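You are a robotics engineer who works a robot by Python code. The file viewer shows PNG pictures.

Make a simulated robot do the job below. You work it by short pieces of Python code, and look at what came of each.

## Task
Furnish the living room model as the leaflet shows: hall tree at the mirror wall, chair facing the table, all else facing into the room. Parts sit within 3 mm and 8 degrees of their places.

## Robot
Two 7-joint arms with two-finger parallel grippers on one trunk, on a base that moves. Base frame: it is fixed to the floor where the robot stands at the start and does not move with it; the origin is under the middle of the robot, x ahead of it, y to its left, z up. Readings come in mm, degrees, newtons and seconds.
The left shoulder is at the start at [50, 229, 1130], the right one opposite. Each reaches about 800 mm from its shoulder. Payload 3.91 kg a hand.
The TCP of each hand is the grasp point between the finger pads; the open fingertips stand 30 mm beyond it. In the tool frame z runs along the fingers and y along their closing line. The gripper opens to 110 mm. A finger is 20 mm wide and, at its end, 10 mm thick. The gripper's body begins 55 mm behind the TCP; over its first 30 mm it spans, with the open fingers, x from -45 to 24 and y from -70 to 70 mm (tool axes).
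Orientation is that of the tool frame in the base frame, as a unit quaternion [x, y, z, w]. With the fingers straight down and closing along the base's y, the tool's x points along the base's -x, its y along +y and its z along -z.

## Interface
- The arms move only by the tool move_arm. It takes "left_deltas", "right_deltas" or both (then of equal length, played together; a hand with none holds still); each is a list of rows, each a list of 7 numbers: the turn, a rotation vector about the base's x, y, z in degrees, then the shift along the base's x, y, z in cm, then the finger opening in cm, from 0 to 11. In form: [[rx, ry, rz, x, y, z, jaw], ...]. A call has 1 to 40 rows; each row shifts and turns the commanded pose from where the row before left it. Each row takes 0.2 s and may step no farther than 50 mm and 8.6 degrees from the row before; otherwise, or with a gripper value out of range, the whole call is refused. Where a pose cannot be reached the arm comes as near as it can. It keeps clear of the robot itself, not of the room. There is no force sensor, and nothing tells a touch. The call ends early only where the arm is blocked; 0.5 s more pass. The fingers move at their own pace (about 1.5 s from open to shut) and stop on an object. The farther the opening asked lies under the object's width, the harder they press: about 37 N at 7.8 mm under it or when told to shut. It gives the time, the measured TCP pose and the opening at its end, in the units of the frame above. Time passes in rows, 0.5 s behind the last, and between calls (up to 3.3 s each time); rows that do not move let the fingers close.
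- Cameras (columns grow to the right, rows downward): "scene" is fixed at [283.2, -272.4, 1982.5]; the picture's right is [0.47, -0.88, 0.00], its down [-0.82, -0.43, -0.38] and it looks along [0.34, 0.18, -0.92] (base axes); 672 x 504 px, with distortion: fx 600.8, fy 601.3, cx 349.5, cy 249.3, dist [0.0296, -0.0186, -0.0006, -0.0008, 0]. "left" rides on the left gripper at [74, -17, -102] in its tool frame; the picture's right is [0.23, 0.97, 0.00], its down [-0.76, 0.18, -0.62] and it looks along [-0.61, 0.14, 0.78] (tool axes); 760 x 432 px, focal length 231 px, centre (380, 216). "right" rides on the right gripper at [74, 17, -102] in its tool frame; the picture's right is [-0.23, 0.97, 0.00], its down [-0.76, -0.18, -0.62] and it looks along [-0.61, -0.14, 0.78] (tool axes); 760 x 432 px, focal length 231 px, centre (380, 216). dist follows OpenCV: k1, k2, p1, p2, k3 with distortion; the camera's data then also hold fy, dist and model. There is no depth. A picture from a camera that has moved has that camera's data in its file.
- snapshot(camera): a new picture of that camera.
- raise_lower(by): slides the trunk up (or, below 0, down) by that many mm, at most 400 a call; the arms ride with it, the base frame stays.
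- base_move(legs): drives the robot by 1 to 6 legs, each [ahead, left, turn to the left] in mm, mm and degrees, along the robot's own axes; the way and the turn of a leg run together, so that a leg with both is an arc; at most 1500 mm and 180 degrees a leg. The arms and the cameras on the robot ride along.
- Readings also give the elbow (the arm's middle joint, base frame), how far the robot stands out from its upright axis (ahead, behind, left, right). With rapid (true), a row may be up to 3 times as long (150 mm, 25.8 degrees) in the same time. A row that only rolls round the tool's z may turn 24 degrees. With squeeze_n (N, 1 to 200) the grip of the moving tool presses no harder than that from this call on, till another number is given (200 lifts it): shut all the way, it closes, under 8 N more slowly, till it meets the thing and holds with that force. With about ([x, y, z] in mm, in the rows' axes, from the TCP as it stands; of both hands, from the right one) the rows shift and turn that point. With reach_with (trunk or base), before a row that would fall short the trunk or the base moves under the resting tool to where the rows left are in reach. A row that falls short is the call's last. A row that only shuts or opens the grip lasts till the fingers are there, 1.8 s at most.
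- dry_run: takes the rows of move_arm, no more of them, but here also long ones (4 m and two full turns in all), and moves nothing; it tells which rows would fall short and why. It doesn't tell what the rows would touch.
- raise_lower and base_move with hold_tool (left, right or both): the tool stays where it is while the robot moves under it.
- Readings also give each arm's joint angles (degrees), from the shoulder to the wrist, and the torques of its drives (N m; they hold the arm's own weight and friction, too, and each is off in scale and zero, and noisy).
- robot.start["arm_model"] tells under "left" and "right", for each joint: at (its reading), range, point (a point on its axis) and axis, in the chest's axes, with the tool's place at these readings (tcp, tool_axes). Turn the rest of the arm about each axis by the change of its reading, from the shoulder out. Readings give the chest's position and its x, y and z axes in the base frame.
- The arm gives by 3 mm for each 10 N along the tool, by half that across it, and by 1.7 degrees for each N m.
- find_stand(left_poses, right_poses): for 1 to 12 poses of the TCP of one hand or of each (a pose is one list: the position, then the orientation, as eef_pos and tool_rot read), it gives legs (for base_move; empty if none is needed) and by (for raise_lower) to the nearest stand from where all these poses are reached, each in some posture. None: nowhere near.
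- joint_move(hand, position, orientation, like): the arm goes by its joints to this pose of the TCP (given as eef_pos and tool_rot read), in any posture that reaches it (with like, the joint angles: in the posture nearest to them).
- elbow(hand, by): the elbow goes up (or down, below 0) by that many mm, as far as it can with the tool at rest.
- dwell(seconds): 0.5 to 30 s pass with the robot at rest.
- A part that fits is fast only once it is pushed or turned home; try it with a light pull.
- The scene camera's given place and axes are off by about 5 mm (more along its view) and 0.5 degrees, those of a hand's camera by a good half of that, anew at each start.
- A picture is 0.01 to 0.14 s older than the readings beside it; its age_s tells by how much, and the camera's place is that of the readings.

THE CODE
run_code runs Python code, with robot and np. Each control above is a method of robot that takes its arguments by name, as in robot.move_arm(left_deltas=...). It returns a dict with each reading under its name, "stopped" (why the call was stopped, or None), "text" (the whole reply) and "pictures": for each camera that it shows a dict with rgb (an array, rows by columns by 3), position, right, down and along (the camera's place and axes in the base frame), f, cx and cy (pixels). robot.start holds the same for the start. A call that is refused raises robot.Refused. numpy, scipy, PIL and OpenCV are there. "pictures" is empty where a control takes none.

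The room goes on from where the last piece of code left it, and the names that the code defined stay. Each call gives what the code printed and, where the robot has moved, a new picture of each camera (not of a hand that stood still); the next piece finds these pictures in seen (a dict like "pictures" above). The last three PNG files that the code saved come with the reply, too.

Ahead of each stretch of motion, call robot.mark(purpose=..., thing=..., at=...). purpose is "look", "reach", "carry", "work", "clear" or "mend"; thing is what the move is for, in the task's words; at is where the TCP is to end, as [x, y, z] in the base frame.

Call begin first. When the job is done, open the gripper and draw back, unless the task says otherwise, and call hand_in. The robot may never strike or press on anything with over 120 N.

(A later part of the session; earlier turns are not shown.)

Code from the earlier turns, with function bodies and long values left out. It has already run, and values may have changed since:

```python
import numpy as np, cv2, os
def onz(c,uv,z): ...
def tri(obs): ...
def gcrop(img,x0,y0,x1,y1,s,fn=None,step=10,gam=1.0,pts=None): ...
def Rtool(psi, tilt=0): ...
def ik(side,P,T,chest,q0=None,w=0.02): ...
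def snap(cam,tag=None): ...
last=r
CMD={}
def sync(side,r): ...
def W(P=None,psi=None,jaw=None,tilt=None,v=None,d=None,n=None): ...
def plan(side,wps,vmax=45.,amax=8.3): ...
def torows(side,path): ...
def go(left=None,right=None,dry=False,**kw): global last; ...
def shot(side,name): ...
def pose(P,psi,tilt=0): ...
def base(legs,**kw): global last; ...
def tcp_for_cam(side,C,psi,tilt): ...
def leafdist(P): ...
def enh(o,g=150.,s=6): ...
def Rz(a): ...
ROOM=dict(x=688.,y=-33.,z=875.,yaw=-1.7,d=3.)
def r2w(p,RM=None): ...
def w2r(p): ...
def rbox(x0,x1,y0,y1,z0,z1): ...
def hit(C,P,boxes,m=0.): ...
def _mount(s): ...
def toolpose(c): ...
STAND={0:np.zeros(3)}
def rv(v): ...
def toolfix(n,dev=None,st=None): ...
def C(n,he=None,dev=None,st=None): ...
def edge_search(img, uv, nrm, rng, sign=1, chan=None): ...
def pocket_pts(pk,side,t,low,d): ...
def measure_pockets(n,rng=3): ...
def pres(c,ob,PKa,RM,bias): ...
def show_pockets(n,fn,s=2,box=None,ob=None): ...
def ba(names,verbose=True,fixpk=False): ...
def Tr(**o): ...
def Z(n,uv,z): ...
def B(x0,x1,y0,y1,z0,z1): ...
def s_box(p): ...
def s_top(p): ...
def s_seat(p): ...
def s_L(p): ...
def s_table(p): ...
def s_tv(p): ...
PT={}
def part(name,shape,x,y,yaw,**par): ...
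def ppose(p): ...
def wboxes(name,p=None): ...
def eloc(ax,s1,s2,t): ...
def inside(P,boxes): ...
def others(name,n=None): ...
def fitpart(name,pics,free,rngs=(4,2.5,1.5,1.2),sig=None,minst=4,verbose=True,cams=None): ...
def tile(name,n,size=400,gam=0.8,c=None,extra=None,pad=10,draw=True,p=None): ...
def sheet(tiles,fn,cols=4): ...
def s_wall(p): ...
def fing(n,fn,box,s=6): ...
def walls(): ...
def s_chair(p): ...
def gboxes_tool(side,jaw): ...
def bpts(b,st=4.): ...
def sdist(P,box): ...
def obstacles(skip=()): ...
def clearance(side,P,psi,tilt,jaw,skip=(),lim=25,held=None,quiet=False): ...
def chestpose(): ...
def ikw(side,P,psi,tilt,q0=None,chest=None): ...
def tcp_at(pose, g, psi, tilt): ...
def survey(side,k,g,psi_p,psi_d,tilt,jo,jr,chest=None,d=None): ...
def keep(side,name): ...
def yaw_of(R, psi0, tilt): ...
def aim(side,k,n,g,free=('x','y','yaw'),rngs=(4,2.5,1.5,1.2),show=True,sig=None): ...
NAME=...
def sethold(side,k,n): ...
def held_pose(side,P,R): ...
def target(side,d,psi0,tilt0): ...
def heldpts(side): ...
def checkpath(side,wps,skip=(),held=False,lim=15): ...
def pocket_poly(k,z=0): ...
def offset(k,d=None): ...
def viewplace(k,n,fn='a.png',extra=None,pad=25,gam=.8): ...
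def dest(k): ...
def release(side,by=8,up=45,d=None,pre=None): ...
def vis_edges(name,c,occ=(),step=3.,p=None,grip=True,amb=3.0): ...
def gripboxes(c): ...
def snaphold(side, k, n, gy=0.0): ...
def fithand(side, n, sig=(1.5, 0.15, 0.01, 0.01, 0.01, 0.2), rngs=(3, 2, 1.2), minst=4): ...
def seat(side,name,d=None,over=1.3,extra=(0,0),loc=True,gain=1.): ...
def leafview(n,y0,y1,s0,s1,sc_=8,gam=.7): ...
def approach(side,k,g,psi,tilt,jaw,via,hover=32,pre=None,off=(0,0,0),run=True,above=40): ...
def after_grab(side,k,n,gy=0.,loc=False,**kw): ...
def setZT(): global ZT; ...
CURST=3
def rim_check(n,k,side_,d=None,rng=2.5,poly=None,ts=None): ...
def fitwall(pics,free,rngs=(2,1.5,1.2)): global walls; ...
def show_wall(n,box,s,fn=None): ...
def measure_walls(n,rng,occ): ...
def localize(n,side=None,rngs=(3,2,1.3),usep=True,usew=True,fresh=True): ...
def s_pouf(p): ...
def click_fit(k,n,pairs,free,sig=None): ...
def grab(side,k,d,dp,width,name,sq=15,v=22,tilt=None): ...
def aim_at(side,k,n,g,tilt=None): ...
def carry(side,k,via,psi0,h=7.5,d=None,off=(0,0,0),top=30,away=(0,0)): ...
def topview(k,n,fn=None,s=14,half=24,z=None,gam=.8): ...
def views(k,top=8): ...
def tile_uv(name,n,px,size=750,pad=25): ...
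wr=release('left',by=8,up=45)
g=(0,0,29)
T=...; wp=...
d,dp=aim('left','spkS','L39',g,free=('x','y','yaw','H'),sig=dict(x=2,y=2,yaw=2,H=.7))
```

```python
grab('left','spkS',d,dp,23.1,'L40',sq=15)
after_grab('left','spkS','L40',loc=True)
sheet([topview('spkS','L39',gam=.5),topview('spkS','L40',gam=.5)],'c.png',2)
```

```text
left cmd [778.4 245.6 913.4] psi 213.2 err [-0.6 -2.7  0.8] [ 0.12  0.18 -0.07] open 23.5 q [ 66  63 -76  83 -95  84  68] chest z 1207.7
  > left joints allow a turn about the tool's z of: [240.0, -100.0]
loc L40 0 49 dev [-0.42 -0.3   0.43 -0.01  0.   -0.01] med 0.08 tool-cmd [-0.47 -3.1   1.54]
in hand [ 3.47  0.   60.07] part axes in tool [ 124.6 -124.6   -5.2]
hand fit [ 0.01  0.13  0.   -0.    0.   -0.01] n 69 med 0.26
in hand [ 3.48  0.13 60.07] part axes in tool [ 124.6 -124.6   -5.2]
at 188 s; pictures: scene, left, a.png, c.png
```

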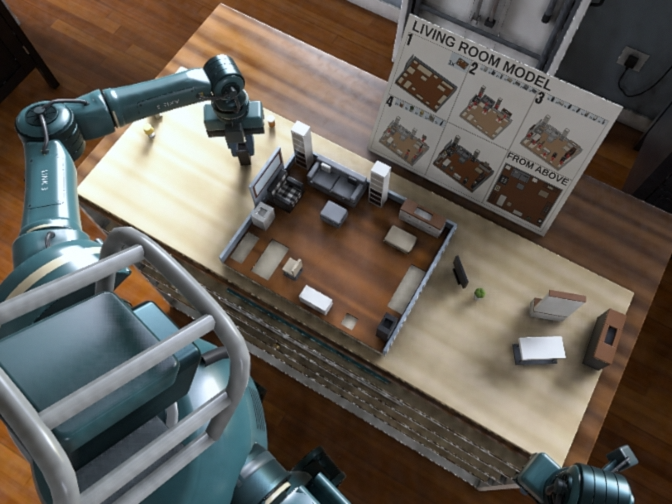

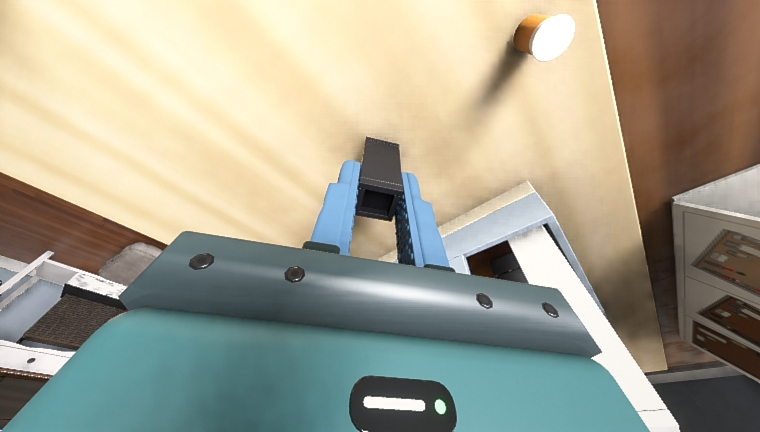

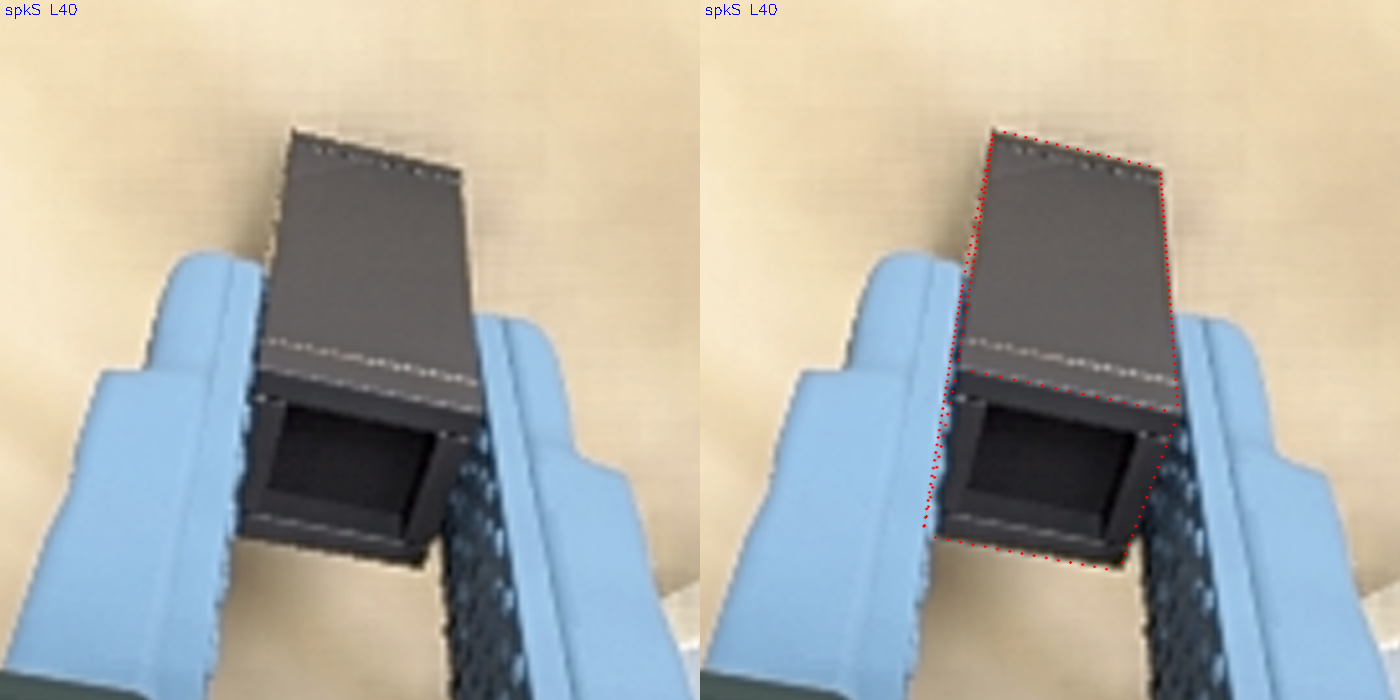

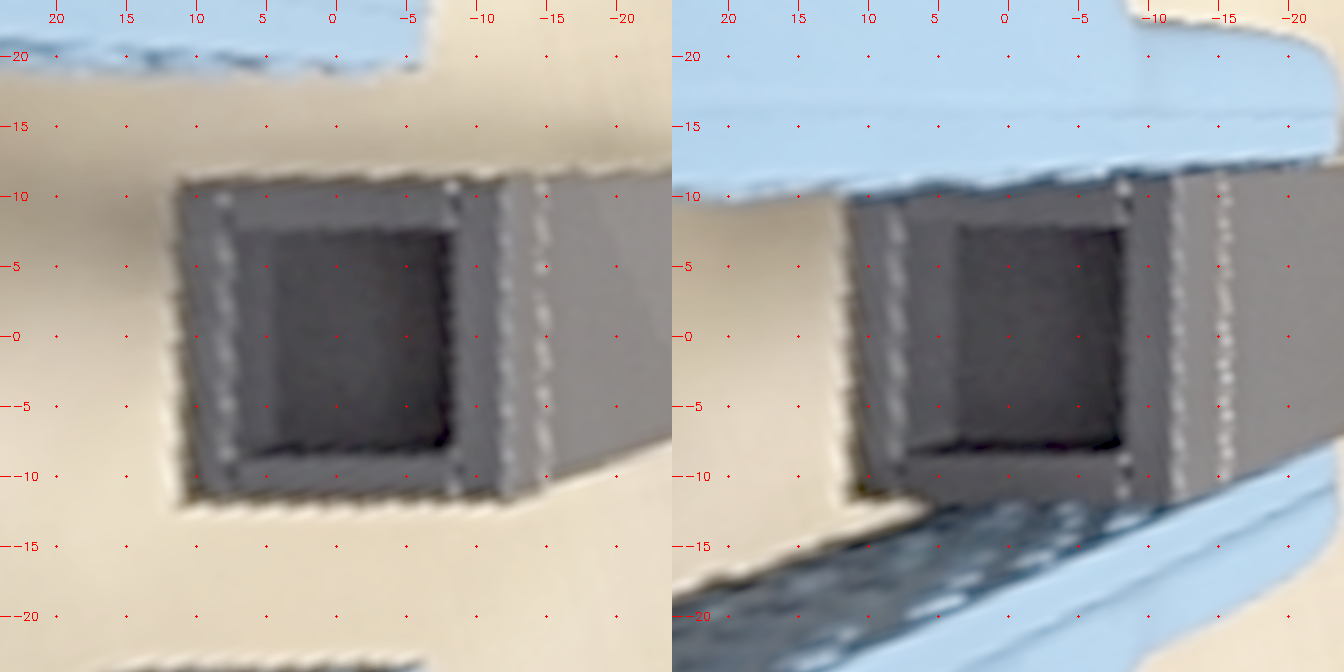

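```python
PT['spkS']['p'].update(rd=16.,rw=16.)
wp,T=carry('left','spkS',[W(d=(0,0,12),v=12),W((768,246,965),psi=209,v=40),W((690,228,1000),psi=186),W((625,150,1008),psi=158),W((585,10,1008),psi=118),W((564,-100,995),psi='end')],88.1,off=(-0.8,-2.3,1.5),top=26)
robot.mark(purpose='carry',thing=NAME['spkS'],at=[float(x) for x in T]); go(left=wp); keep('left','L41'); localize('L41','left'); offset('spkS'); viewplace('spkS','L41')
```

```text
target [ 563.  -126.3  927.4] 88.1 5.01
path 25 rows [('floor', (2.0, 'held', 25)), ('mat', (4.4, 'held', 1))]
25 rows every row is in reach
left cmd [ 563.  -126.3  934.9] psi 88.1 err [-0.6 -2.1  2.7] [0.02 0.08 0.11] open 23.8 q [  78   12  -92  102 -101   93   14] chest z 1204.9
  > left joints allow a turn about the tool's z of: [180.0, -160.0]
loc L41 25 6 dev [ 1.19  1.07  0.51  0.01 -0.03  0.03] med 0.07 tool-cmd [ 0.79 -1.61  3.32]
spkS off [1.56 0.7  9.32] yaw 0.09 tilt 0.00 0.22
at 193 s; pictures: scene, left, a.png
```

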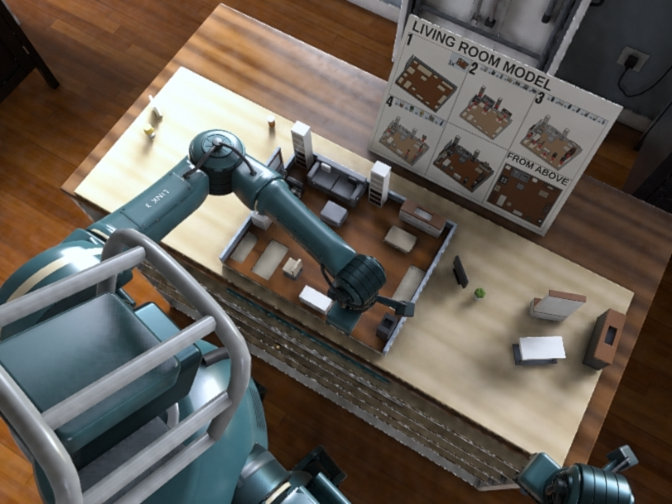

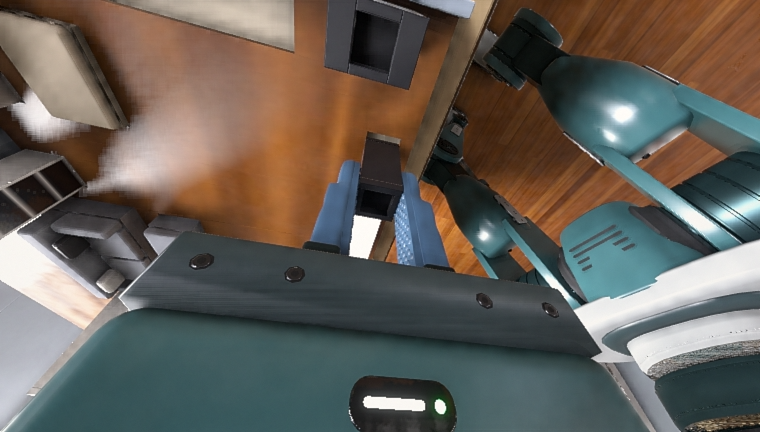

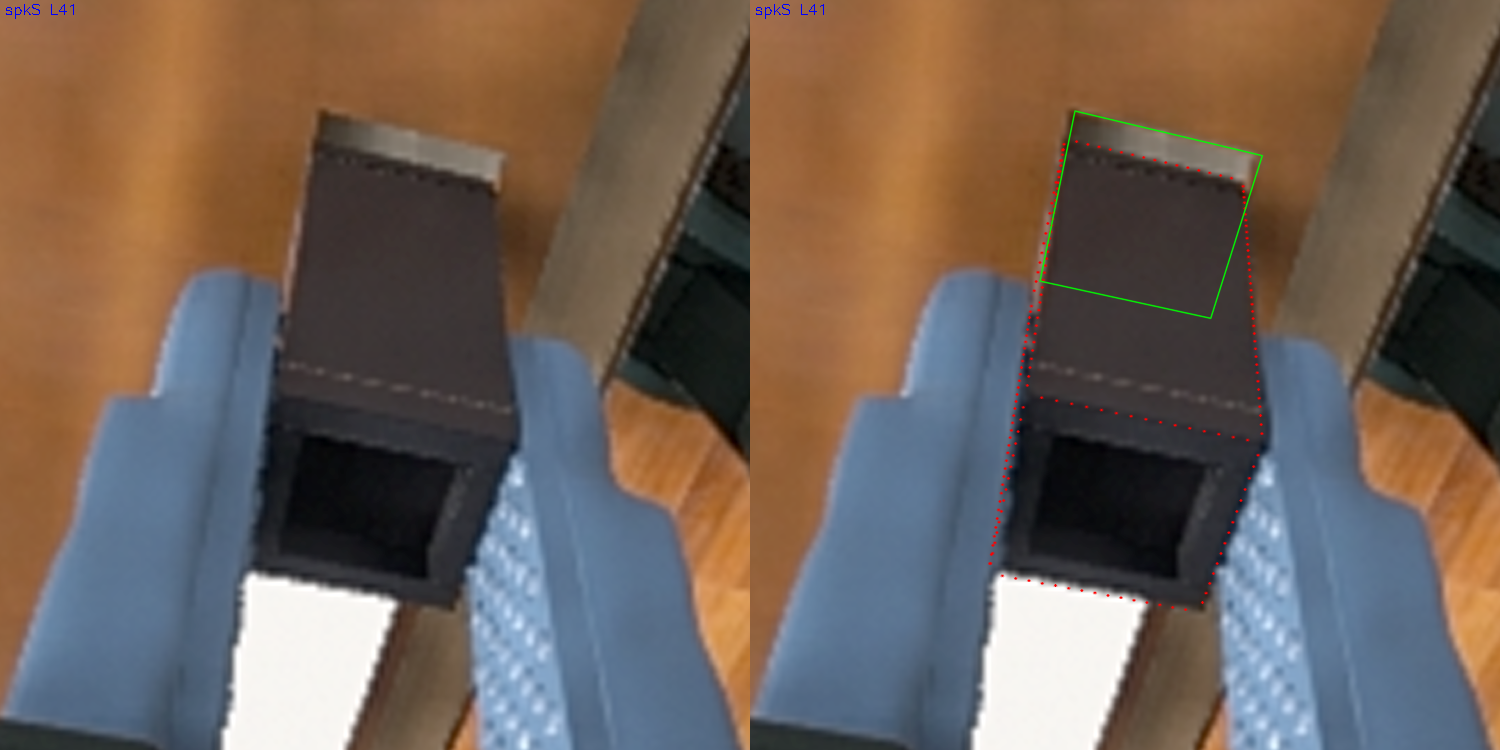

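```python
print(pocket_poly('spkS').round(1))
for px in [(319,110),(506,154)]: print(onz(C('L41'),tile_uv('spkS','L41',px),ROOM['z']).round(1))
gcrop(C('L41')['rgb'],350,115,420,165,16,'a.png',10,0.6)
```

```text
[[ 574.9 -114.7  872.7]
 [ 574.1 -139.8  872.7]
 [ 549.2 -139.   872.7]
 [ 550.1 -113.9  872.7]]
[[ 574.8 -139.8  872.7]]
[[ 550.  -139.   872.7]]
at 193 s; pictures: a.png
```

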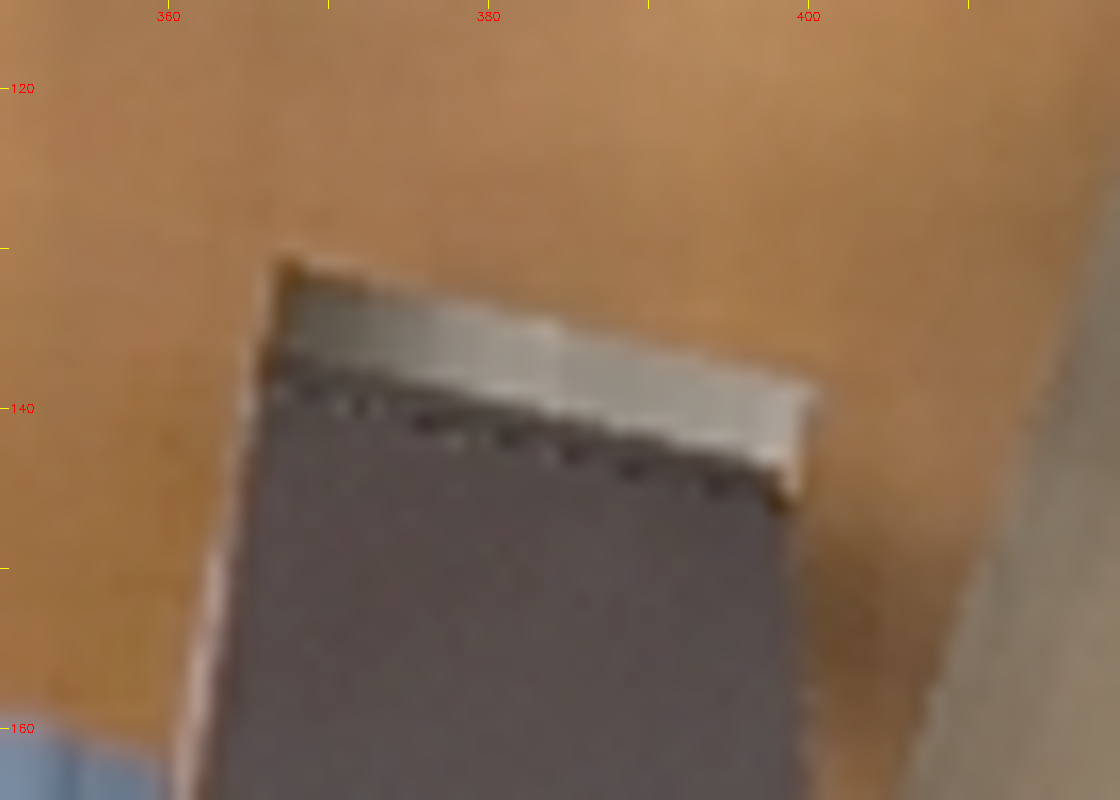

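```python
seat('left','L42',over=0.6,extra=(1.0,0.2)); viewplace('spkS','L42')
```

```text
left cmd [ 562.4 -126.8  924.9] psi 88.1 err [-0.4 -2.8  4.2] [0.02 0.08 0.11] open 23.8 q [  77   12  -92  101 -102   93   14] chest z 1204.9
  > left joints allow a turn about the tool's z of: [180.0, -160.0]
loc L42 22 5 dev [-0.28  1.09  0.44  0.   -0.01  0.02] med 0.14 tool-cmd [-0.01 -1.43  4.83]
spkS off [0.2  0.32 0.91] yaw 0.03 tilt -0.06 0.22
at 194 s; pictures: scene, left, a.png
```

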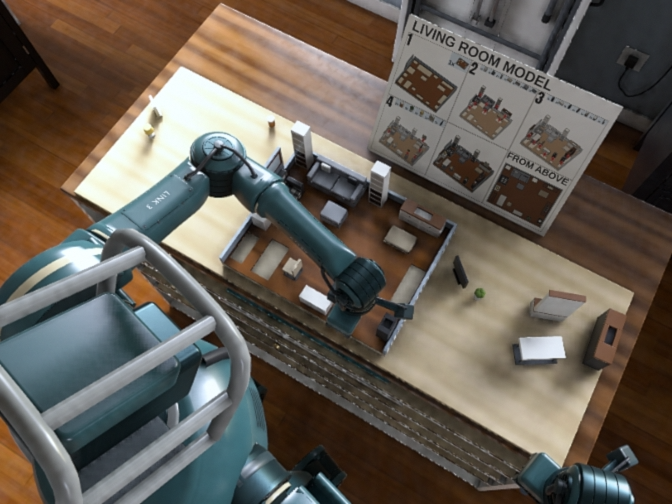

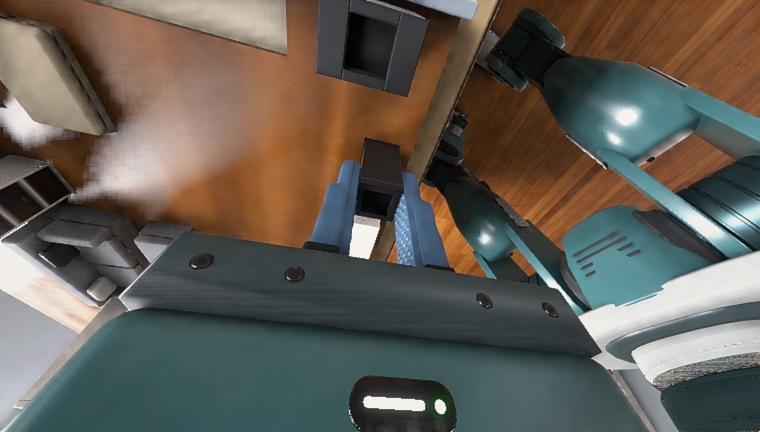

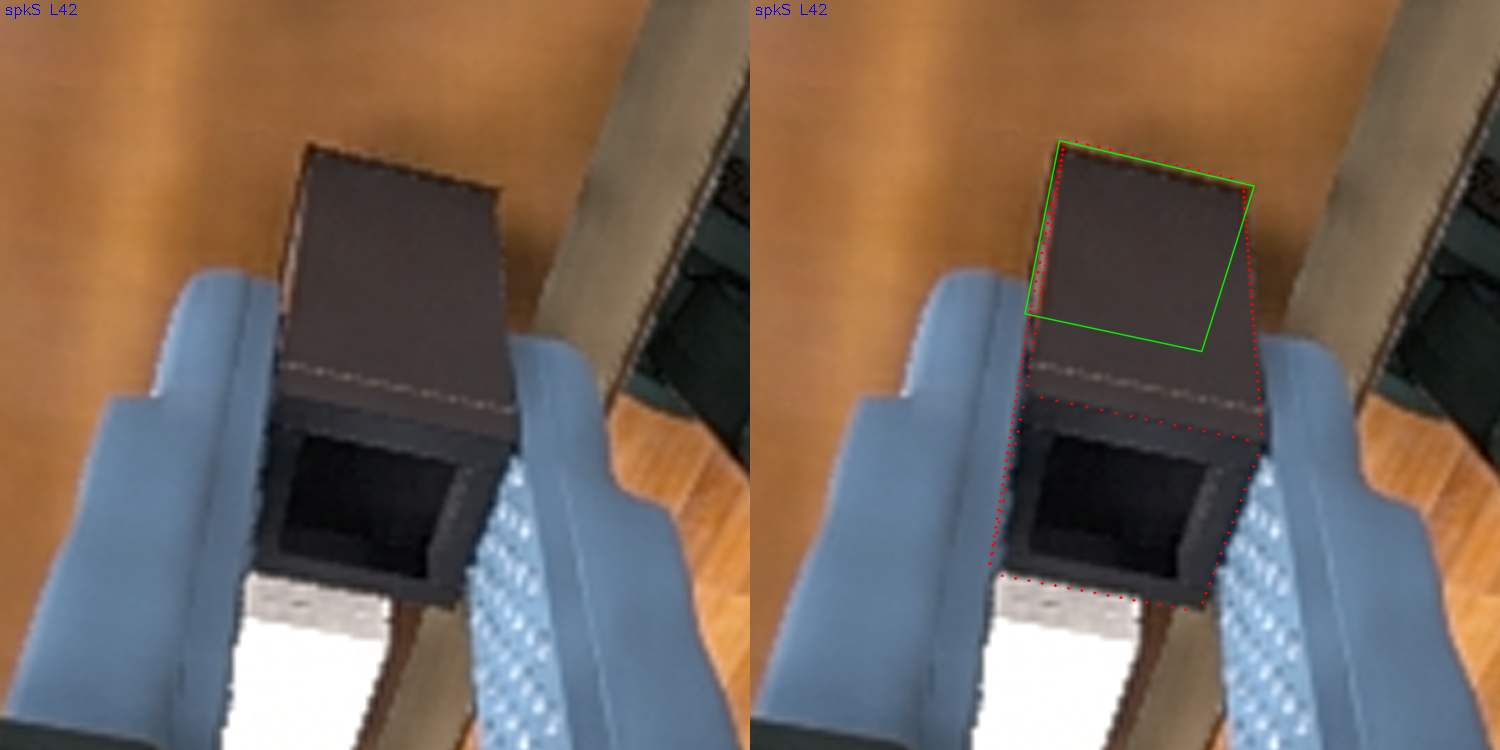

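```python
print(CURST,STAND)
print(CMD['right'],last['right_joint angles'],last['chest position'])
print('table')
for ps,pd in ((30.4,-91.9),(-149.6,-91.9),(-59.6,-1.9),(-59.6,-181.9),(-149.6,-271.9)):
    w=77.8 if abs((ps-30.4)%180)<1 else 40.3
    survey('right','table',(0,0,30),ps,pd,5,w+14,w+8)
print('hall')
for ps,pd in ((17.9,-91.9),(-72.1,-181.9),(-162.1,-271.9)):
    w=63.7 if abs((ps-17.9)%180)<1 else 11.5
    for tl in (0,10): survey('right','hall',(-8,0,90),ps,pd,tl,w+14,w+8)
print('sideD')
for ps,pd in ((2.9,-181.9),(-87.1,-271.9),(-177.1,-1.9)):
    w=99.3 if abs((ps+87.1)%180)<1 else 31.8
    for tl in ((14,) if ps>-100 else (-14,)): survey('right','sideD',(0,0,34),ps,pd,tl,min(110,w+14),w+8)
sheet([tile('ctable',n,700,pad=15,draw=dr,extra=[pocket_poly('ctable')] if dr else None) for n in ('L41',) for dr in (False,True)],'a.png',2)
```

```text
3 {0: array([ 0.29708175,  0.01262621, -0.00494049]), 1: array([-0.5692312 , -0.4283855 ,  0.05406588]), 2: array([ 0.00001482,  0.00005966, -0.00000194]), 3: array([-0.32633115, -0.91585812, -0.03232324])}
{'P': array([ 417.1, -510.1, 1072.1]), 'R': array([[ 0.96302943, -0.26939621,  0.        ],
       [-0.26939621, -0.96302943,  0.        ],
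       [ 0.        ,  0.        , -1.        ]]), 'jaw': 30.0, 'psi': np.float64(-195.6283411087429), 'tilt': 0.0} [104.3, 92.7, -92.5, 120.0, -84.8, 100.3, 28.0] [215.3, -18.2, 1204.9]
table
table pick [ 675. -464.  915.] 30.4 (array([  79,   45,  -90,   72,  -93,   75, -199]), 0.0)
   clear [('hall', (22.5, 'body')), ('sideD', (24.2, 'fin-'))]
table dest [600.  75. 929.] -91.9 (array([ 79, -23, -96,  66, -99,  89, -13]), 0.1)
   clear []
table pick [ 679. -461.  915.] -149.6 (array([ 80,  38, -92,  63, -95,  84, -20]), 0.0)
   clear [('hall', (13.6, 'cam'))]
table dest [600.  75. 929.] -91.9 (array([ 79, -23, -96,  66, -99,  89, -13]), 0.1)
   clear []
table pick [ 675. -460.  915.] -59.6 (array([  79,   43,  -91,   73, -100,   78, -104]), 0.0)
   clear [('hall', (-4.2, 'body'))]
table dest [597.  72. 929.] -1.9 (array([  83,  -19, -100,   76, -100,   80,  -98]), 0.0)
   clear [('chair', (5.9, 'tip-'))]
table pick [ 675. -460.  915.] -59.6 (array([  79,   43,  -91,   73, -100,   78, -104]), 0.0)
   clear [('hall', (-4.2, 'body'))]
table dest [602.  72. 929.] -181.9 (array([ 83, -21, -99,  65, -89,  83,  73]), 0.0)
   clear [('chair', (5.9, 'tip+'))]
table pick [ 679. -461.  915.] -149.6 (array([ 80,  38, -92,  63, -95,  84, -20]), 0.0)
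   clear [('hall', (13.6, 'cam'))]
table dest [599.  69. 929.] -271.9 (array([ 83, -16, -99,  75, -94,  76, 168]), 0.0)
   clear []
hall
hall pick [ 756. -455.  975.] 17.9 (array([  87,   22,  -92,   37,  -90,   86, -199]), 0.0)
   clear []
hall dest [598. 138. 989.] -91.9 (array([ 85, -23, -90,  71, -96,  87, -10]), 35.5)
   clear []
hall pick [ 751. -456.  974.] 17.9 (array([  86,   33,  -91,   54,  -89,   76, -193]), 0.0)
   clear []
hall dest [598. 143. 988.] -91.9 (array([ 84, -23, -90,  72, -98,  94,  -9]), 67.1)
   clear []
hall pick [ 756. -455.  975.] -72.1 (array([  87,   22,  -92,   37,  -90,   86, -109]), 0.0)
   clear []
hall dest [598. 138. 989.] -181.9 (array([ 85, -23, -90,  71, -96,  87,  80]), 35.5)
   clear []
hall pick [ 755. -450.  974.] -72.1 (array([  86,   26,  -91,   50, -101,   84,  -98]), 0.0)
   clear []
hall dest [603. 138. 988.] -181.9 (array([ 85, -23, -90,  65, -86,  88,  74]), 44.8)
   clear []
hall pick [ 756. -455.  975.] -162.1 (array([ 87,  22, -92,  37, -90,  86, -19]), 0.0)
   clear []
hall dest [598. 138. 989.] -271.9 (array([ 85, -23, -90,  71, -96,  87, 170]), 35.5)
   clear []
hall pick [ 761. -453.  974.] -162.1 (array([  86,    6,  -83,    8, -102,   94,  -32]), 9.4)
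   clear []
hall dest [598. 133. 988.] -271.9 (array([ 84, -23, -90,  69, -94,  80, 168]), 4.3)
   clear []
sideD
sideD pick [ 745. -562.  918.] 2.9 (array([  80,   33,  -92,   34,  -84,   66, -199]), 0.0)
   clear [('hall', (3.9, 'body'))]
sideD dest [ 680. -195.  932.] -181.9 (array([ 83,  11, -96,  66, -84,  91,  41]), 0.0)
   clear [('wall1', (6.5, 'tip+'))]
sideD pick [ 752. -554.  918.] -87.1 (array([  81,   13, -107,    8,  -85,   74, -111]), 1.4)
   clear [('hall', (-3.0, 'cam'))]
sideD dest [ 673. -202.  932.] -271.9 (array([ 82,  26, -95,  85, -86,  71, 134]), 0.0)
   clear [('spkB', (8.2, 'fin+')), ('wall1', (12.2, 'tip-'))]
sideD pick [ 745. -562.  918.] -177.1 (array([ 80,  33, -92,  34, -84,  66, -19]), 0.0)
   clear [('hall', (10.1, 'body'))]
sideD dest [ 680. -195.  932.] -1.9 (array([  83,   11,  -96,   66,  -84,   91, -139]), 0.0)
   clear [('wall1', (6.5, 'tip-'))]
at 194 s; pictures: a.png
```

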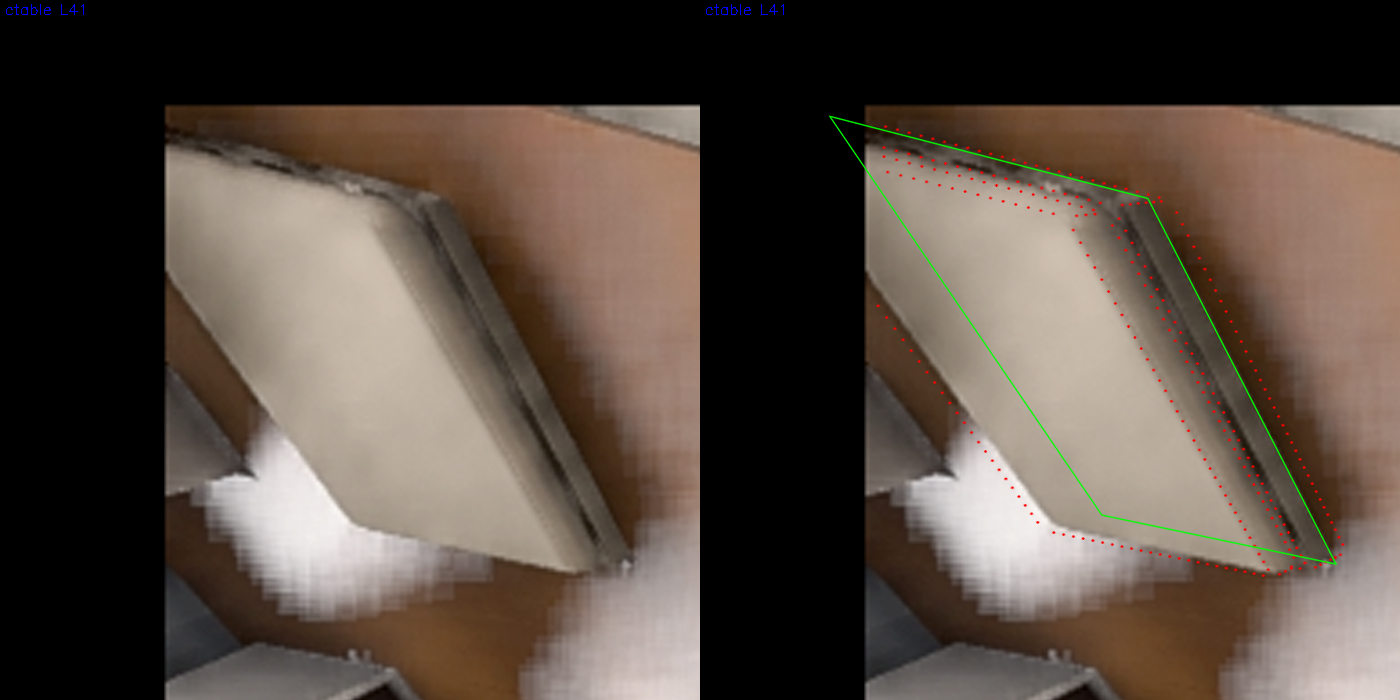

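```python
wr=release('left',by=8,up=42);PT['spkS']['p'].update(dest('spkS'))
wr+=[W((566,-90,1015)),W((590,100,1065),tilt=0),W((600,240,1070))]
robot.mark(purpose='clear',thing=NAME['spkS'],at=[600.,240.,1070.])
checkpath('left',wr);go(left=wr,dry=True);go(left=wr);keep('left','L43')
cp,cR=chestpose();ch=(cp,Rz(30)@cR)
print('table')
for ps,pd in ((30.4,-91.9),(-149.6,-91.9),(-59.6,-1.9)):
    w=77.8 if abs((ps-30.4)%180)<1 else 40.3
    survey('right','table',(0,0,30),ps,pd,5,w+14,w+8,chest=ch)
print('hall')
for ps,pd in ((17.9,-91.9),(-72.1,-181.9),(-162.1,-271.9)):
    w=63.7 if abs((ps-17.9)%180)<1 else 11.5
    for tl in (0,): survey('right','hall',(-8,0,90),ps,pd,tl,w+14,w+8,chest=ch)
print('sideD')
for ps,pd in ((2.9,-181.9),(-87.1,-271.9),(-177.1,-1.9)):
    w=99.3 if abs((ps+87.1)%180)<1 else 31.8
    for tl in (5,): survey('right','sideD',(0,0,34),ps,pd,tl,min(110,w+14),w+8,chest=ch)
```

```text
path 15 rows [('spkS', (-1.2, 'tip+', 1))]
15 rows every row is in reach
left cmd [ 600.  240. 1070.] psi 88.1 err [ 0.  -2.5  5.6] [-0.   -0.16  0.11] open 31.5 q [ 87  90 -74 132 -82  99 -33] chest z 1208.7
  > left joints allow a turn about the tool's z of: [130.0, -200.0]
table
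table pick [ 675. -464.  915.] 30.4 (array([ 133,  102, -144,   98,  -98,   75, -195]), 0.0)
   clear [('hall', (22.5, 'body')), ('sideD', (24.2, 'fin-'))]
table dest [600.  75. 929.] -91.9 (array([ 83,  14, -98,  97, -97,  86,  11]), 0.0)
   clear []
table pick [ 679. -461.  915.] -149.6 (array([ -13,   82,    2,   93, -100,   84,  -13]), 0.0)
   clear [('hall', (13.6, 'cam'))]
table dest [600.  75. 929.] -91.9 (array([ 83,  14, -98,  97, -97,  86,  11]), 0.0)
   clear []
table pick [ 675. -460.  915.] -59.6 (array([ 133,   98, -147,  100, -103,   76,  -99]), 0.0)
   clear [('hall', (-4.2, 'body'))]
table dest [597.  72. 929.] -1.9 (array([  83,   16,  -99,  104, -104,   82,  -74]), 0.0)
   clear [('chair', (5.9, 'tip-'))]
hall
hall pick [ 756. -455.  975.] 17.9 (array([  69,   81,  -74,   80,  -93,   85, -185]), 0.0)
   clear []
hall dest [598. 138. 989.] -91.9 (array([ 88,   6, -93,  90, -92,  87,  11]), 0.0)
   clear []
hall pick [ 756. -455.  975.] -72.1 (array([ 69,  81, -74,  80, -93,  85, -95]), 0.0)
   clear []
hall dest [598. 138. 989.] -181.9 (array([ 88,   6, -93,  90, -92,  87, 101]), 0.0)
   clear []
hall pick [ 756. -455.  975.] -162.1 (array([ 69,  81, -74,  80, -93,  85,  -5]), 0.0)
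   clear []
hall dest [598. 138. 989.] -271.9 (array([ 88,   6, -93,  90, -92,  87, 191]), 0.0)
   clear []
sideD
sideD pick [ 750. -561.  919.] 2.9 (array([  34,   81,  -42,   63,  -92,   74, -189]), 0.0)
   clear [('hall', (3.8, 'body'))]
sideD dest [ 676. -194.  933.] -181.9 (array([ 76,  63, -89, 110, -96,  84,  64]), 0.0)
   clear [('wall1', (8.1, 'tip+'))]
sideD pick [ 752. -559.  919.] -87.1 (array([ 47,  79, -56,  63, -98,  79, -96]), 0.0)
   clear [('hall', (15.5, 'cam'))]
sideD dest [ 673. -197.  933.] -271.9 (array([ 73,  68, -86, 115, -99,  77, 154]), 0.0)
   clear [('spkB', (9.6, 'fin+')), ('wall1', (12.9, 'tip-'))]
sideD pick [ 755. -561.  919.] -177.1 (array([ 61,  74, -69,  51, -93,  84, -13]), 0.0)
   clear [('hall', (3.7, 'body'))]
sideD dest [ 670. -194.  933.] -1.9 (array([  74,   66,  -89,  119, -107,   80, -110]), 0.0)
   clear [('wall1', (8.1, 'tip-'))]
at 198 s; pictures: scene, left
```

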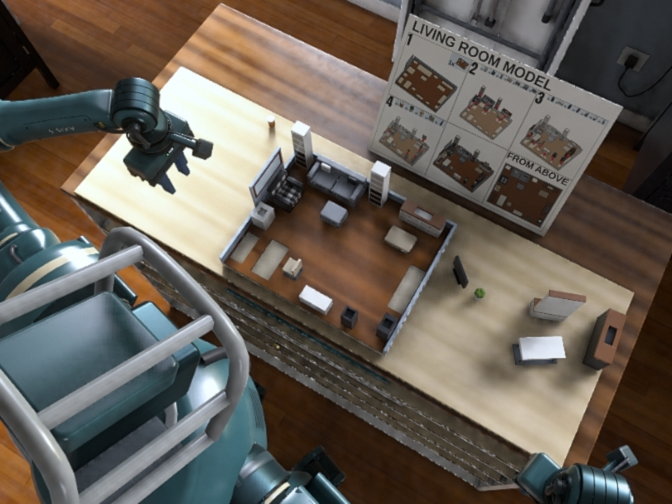

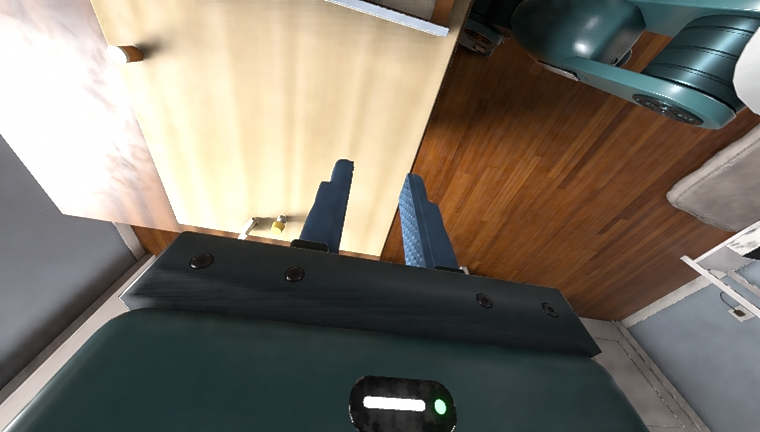

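```python
robot.mark(purpose='reach',thing='table',at=[679.,-461.,915.])
base([[0,0,30]]);CURST=4;STAND[4]=np.zeros(3)
keep('right','R34');localize('R34')
print(CMD['right']['P'],CMD['right']['psi'])
for k in ('hall','table','sideD','tv','plant'): print(k,[(float(a),b) for a,b,c in views(k,12)])
```

```text
clock: 199.3
left_eef_pos: [421.6, 394.5, 1073.8]
left_tool_rot: [0.857, -0.516, 0.0, -0.003]
left_opening: 31.5
left_joint angles: [87.0, 89.6, -74.3, 132.2, -81.7, 99.3, -32.9]
left_joint torques: [5.56, 0.48, 5.73, -0.96, 0.0, 0.15, 0.03]
left_elbow: [155.2, 519.0, 1210.0]
right_eef_pos: [633.2, -346.3, 1071.6]
right_tool_rot: [0.993, 0.12, 0.001, 0.001]
right_opening: 30.0
right_joint angles: [104.1, 92.7, -93.0, 120.1, -85.1, 99.8, 28.0]
right_joint torques: [5.05, -2.35, 5.79, -0.39, -0.05, -0.07, 0.08]
right_elbow: [402.8, -529.8, 1209.8]
trunk travel left (down, up): [-428.0, 75.0]
robot x, y, heading: [217.8, -20.9, 14.2]
stands out: [427.0, 295.0, 602.0, 599.0]
chest position: [215.5, -18.0, 1208.7]
chest axes: [[0.97, 0.2431, 0.0], [-0.2431, 0.97, -0.0003], [-0.0001, 0.0003, 1.0]]
loc R34 70 121 dev [-0.19 -1.23 -0.08  0.    0.02 -0.05] med 0.12 tool-cmd [-0.23 -2.1   0.3 ]
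[ 633.2 -346.3 1071.6] -166.21892312733524
hall [(1.9, 'R18'), (1.71, 'R24'), (1.48, 'R28'), (1.43, 'R23'), (1.3, 'R8'), (1.2, 'R9'), (0.99, 'L34'), (0.97, 'L33'), (0.88, 'R7'), (0.81, 'R6'), (0.57, 'L4'), (0.54, 'S1')]
table [(1.48, 'R24'), (1.33, 'R19'), (1.31, 'R29'), (1.27, 'R23'), (1.15, 'R18'), (1.15, 'L34'), (1.14, 'L33'), (1.01, 'R28'), (0.92, 'R34'), (0.91, 'R8'), (0.9, 'R33'), (0.88, 'R6')]
sideD [(1.44, 'R19'), (1.42, 'R10'), (1.28, 'R29'), (1.24, 'R18'), (1.17, 'R9'), (0.99, 'R28'), (0.72, 'R6'), (0.66, 'R7'), (0.54, 'S1'), (0.54, 'S0'), (0.54, 'L4'), (0.46, 'R3')]
tv [(1.4, 'L21'), (1.37, 'L20'), (1.33, 'L19'), (1.12, 'R15'), (1.12, 'R14'), (1.12, 'L22'), (1.11, 'R31'), (1.11, 'R16'), (1.1, 'R13'), (1.1, 'R12'), (1.08, 'R30'), (1.08, 'R11')]
plant [(1.71, 'R18'), (1.25, 'L21'), (1.22, 'L20'), (1.19, 'L19'), (1.12, 'R15'), (1.12, 'R14'), (1.11, 'R16'), (1.1, 'R13'), (1.1, 'R12'), (1.08, 'R11'), (1.07, 'R31'), (1.05, 'R30')]
at 199 s; pictures: scene, right, left
```

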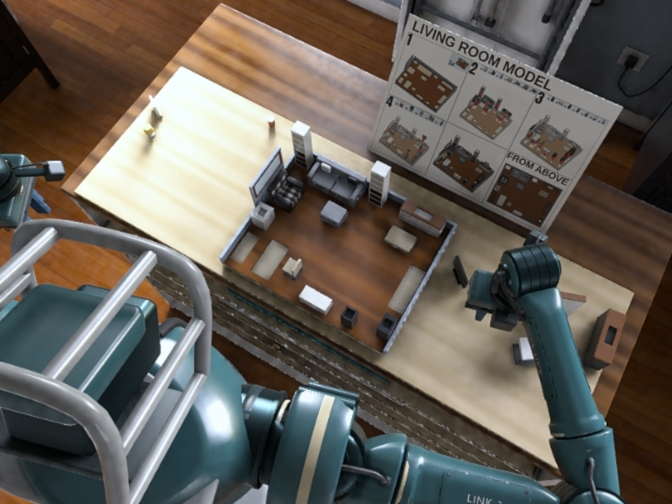

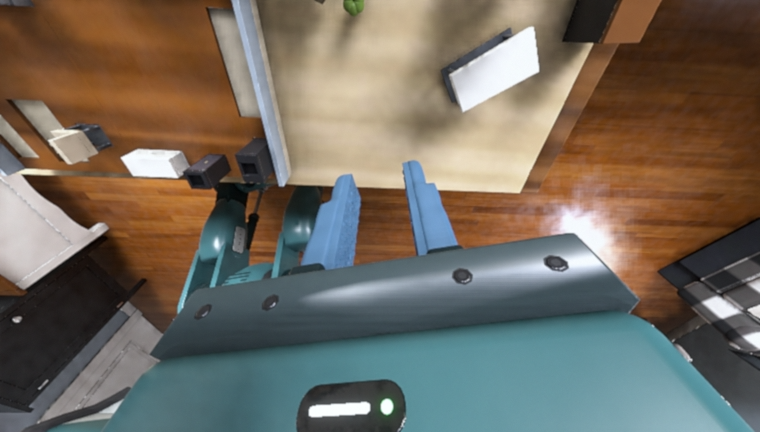

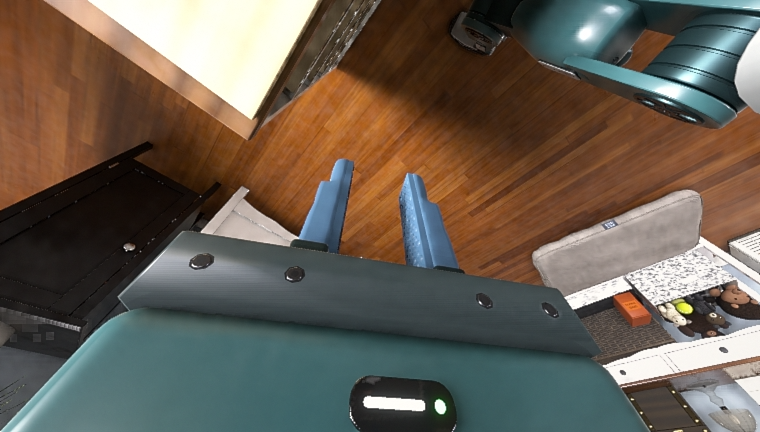

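```python
sheet([tile('hall',n,370,pad=8,draw=False) for n in ('R18','R24','R28','R23','R8','R9','L34','R7')]+[tile('hall',n,370,pad=8) for n in ('R18','R8','R7','S0')],'a.png',4)
sheet([tile('table',n,370,pad=8,draw=False) for n in ('R24','R19','L33','R34')]+[tile('table',n,370,pad=8) for n in ('R24','R19','L33','R34')]+[tile('sideD',n,370,pad=8,draw=False,gam=.55) for n in ('R19','R10','R29','R6')],'b.png',4)
```

```text
at 199 s; pictures: a.png, b.png
```

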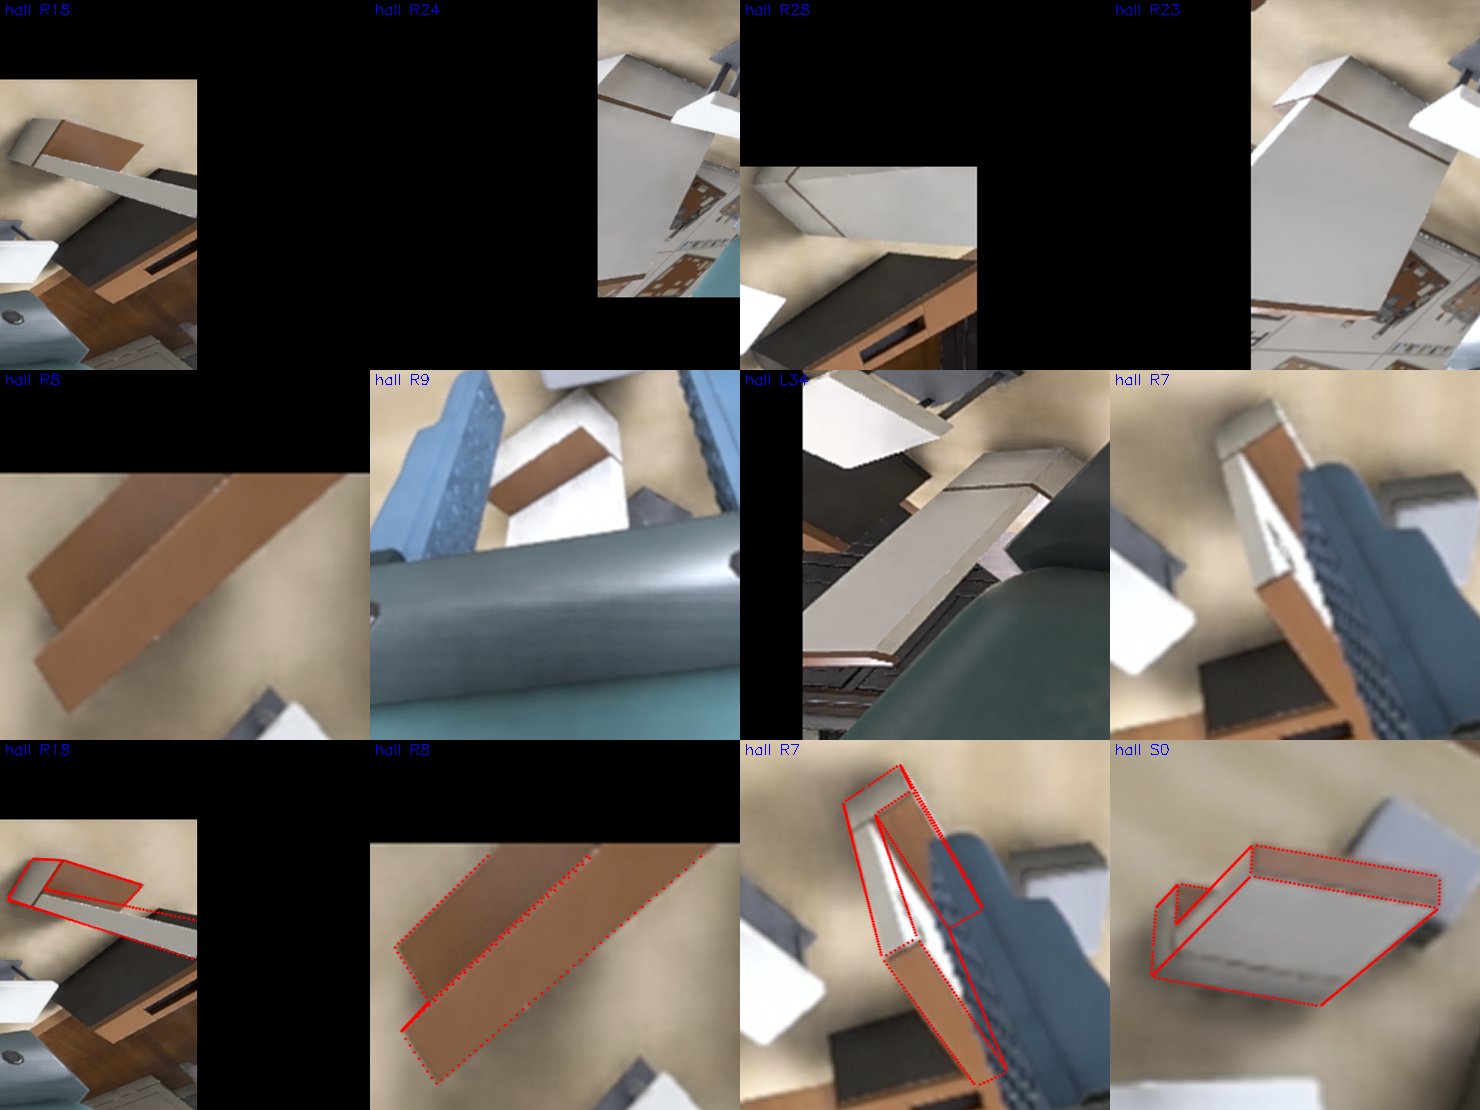

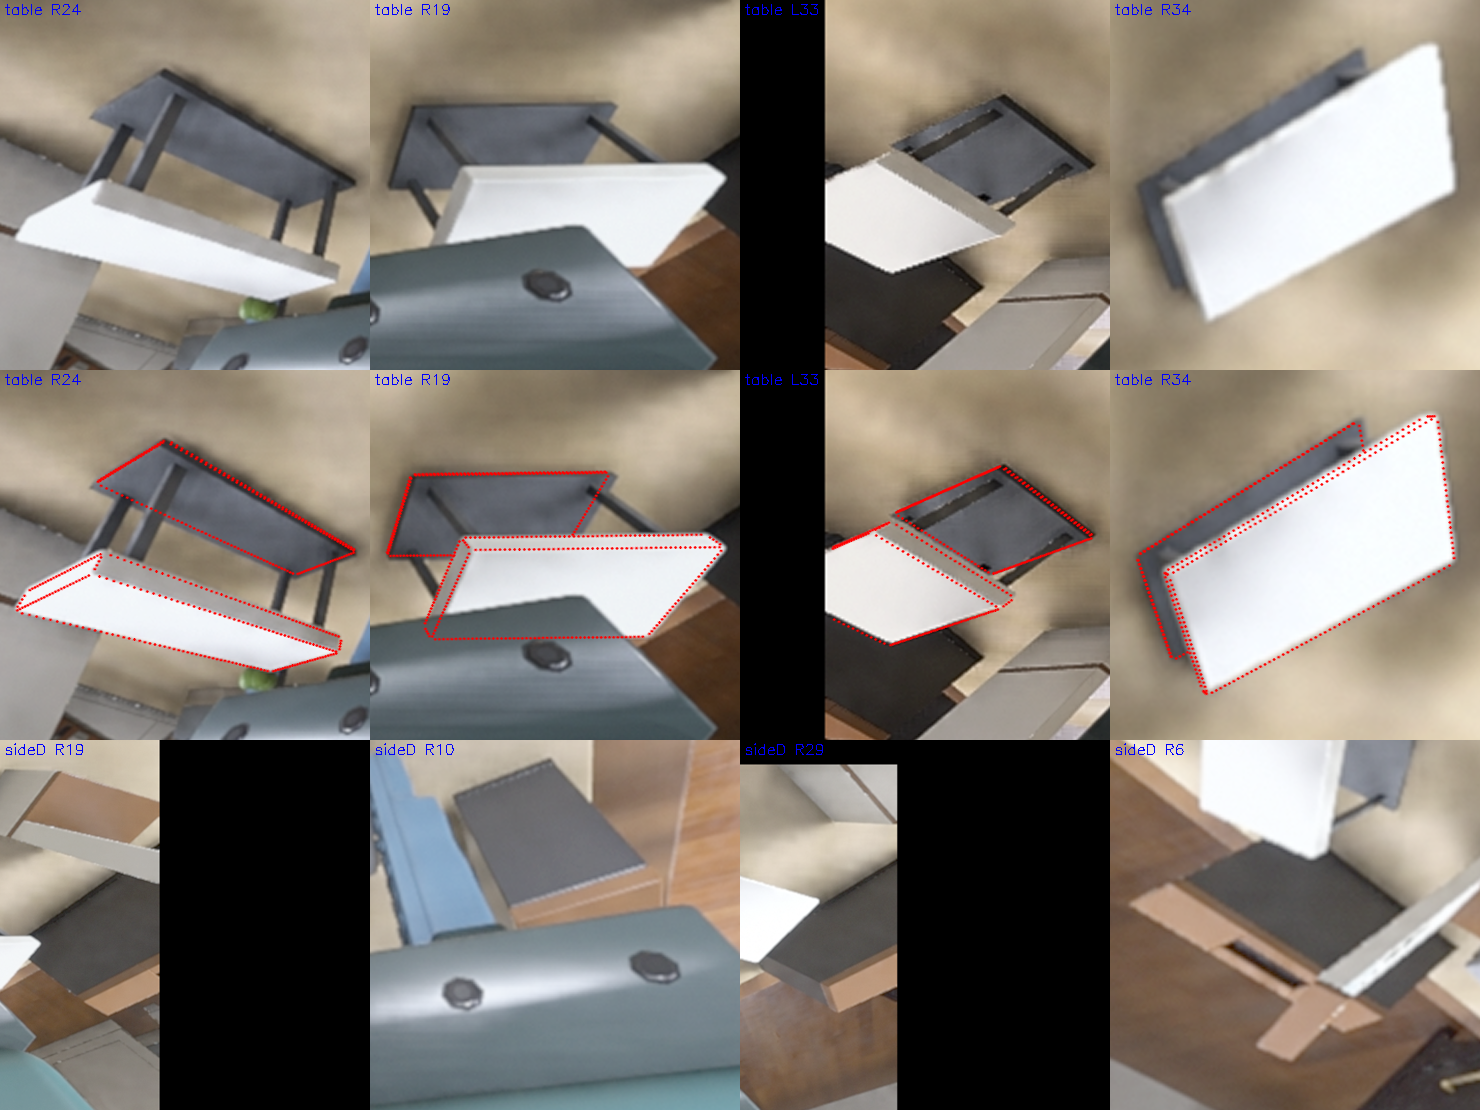

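```python
g=(0,0,33)
wp,T=approach('right','table',g,-149.6,2,92,[W((655,-410,1035),psi=-157,jaw=62,tilt=1)],hover=30,off=(-0.3,-1.,0.5),above=35)
robot.mark(purpose='reach',thing='table',at=[float(x) for x in T]);go(right=wp);keep('right','R35')
d,dp=aim('right','table','R35',g,free=('x','y','yaw','H'),sig=dict(x=2,y=2,yaw=2,H=.7))
```

```text
grasp at [ 678.  -461.2  917.3]
   clear [('hall', (20.8, 'cam'))]
path 6 rows [('table', (13.7, 'tip+', 6))]
6 rows every row is in reach
right cmd [ 678.  -461.2  947.3] psi -149.6 err [-0.1 -0.9  1.7] [-0.19  0.09  0.34] open 92.3 q [  89   93 -102   96  -92   80  -13] chest z 1208.7
  > right joints allow a turn about the tool's z of: [180.0, -160.0]
table x=675.3(0.15) y=-463.8(0.10) yaw=30.6(0.14) H=47.8(0.30) n 111 med 0.11
tool [ 678.1 -463.   948.9] -149.33 -> shift [ -1.9  -0.2 -31.1] dpsi -0.06  tool-cmd [ 0.1 -1.8  1.6]
at 201 s; pictures: scene, right, a.png
```

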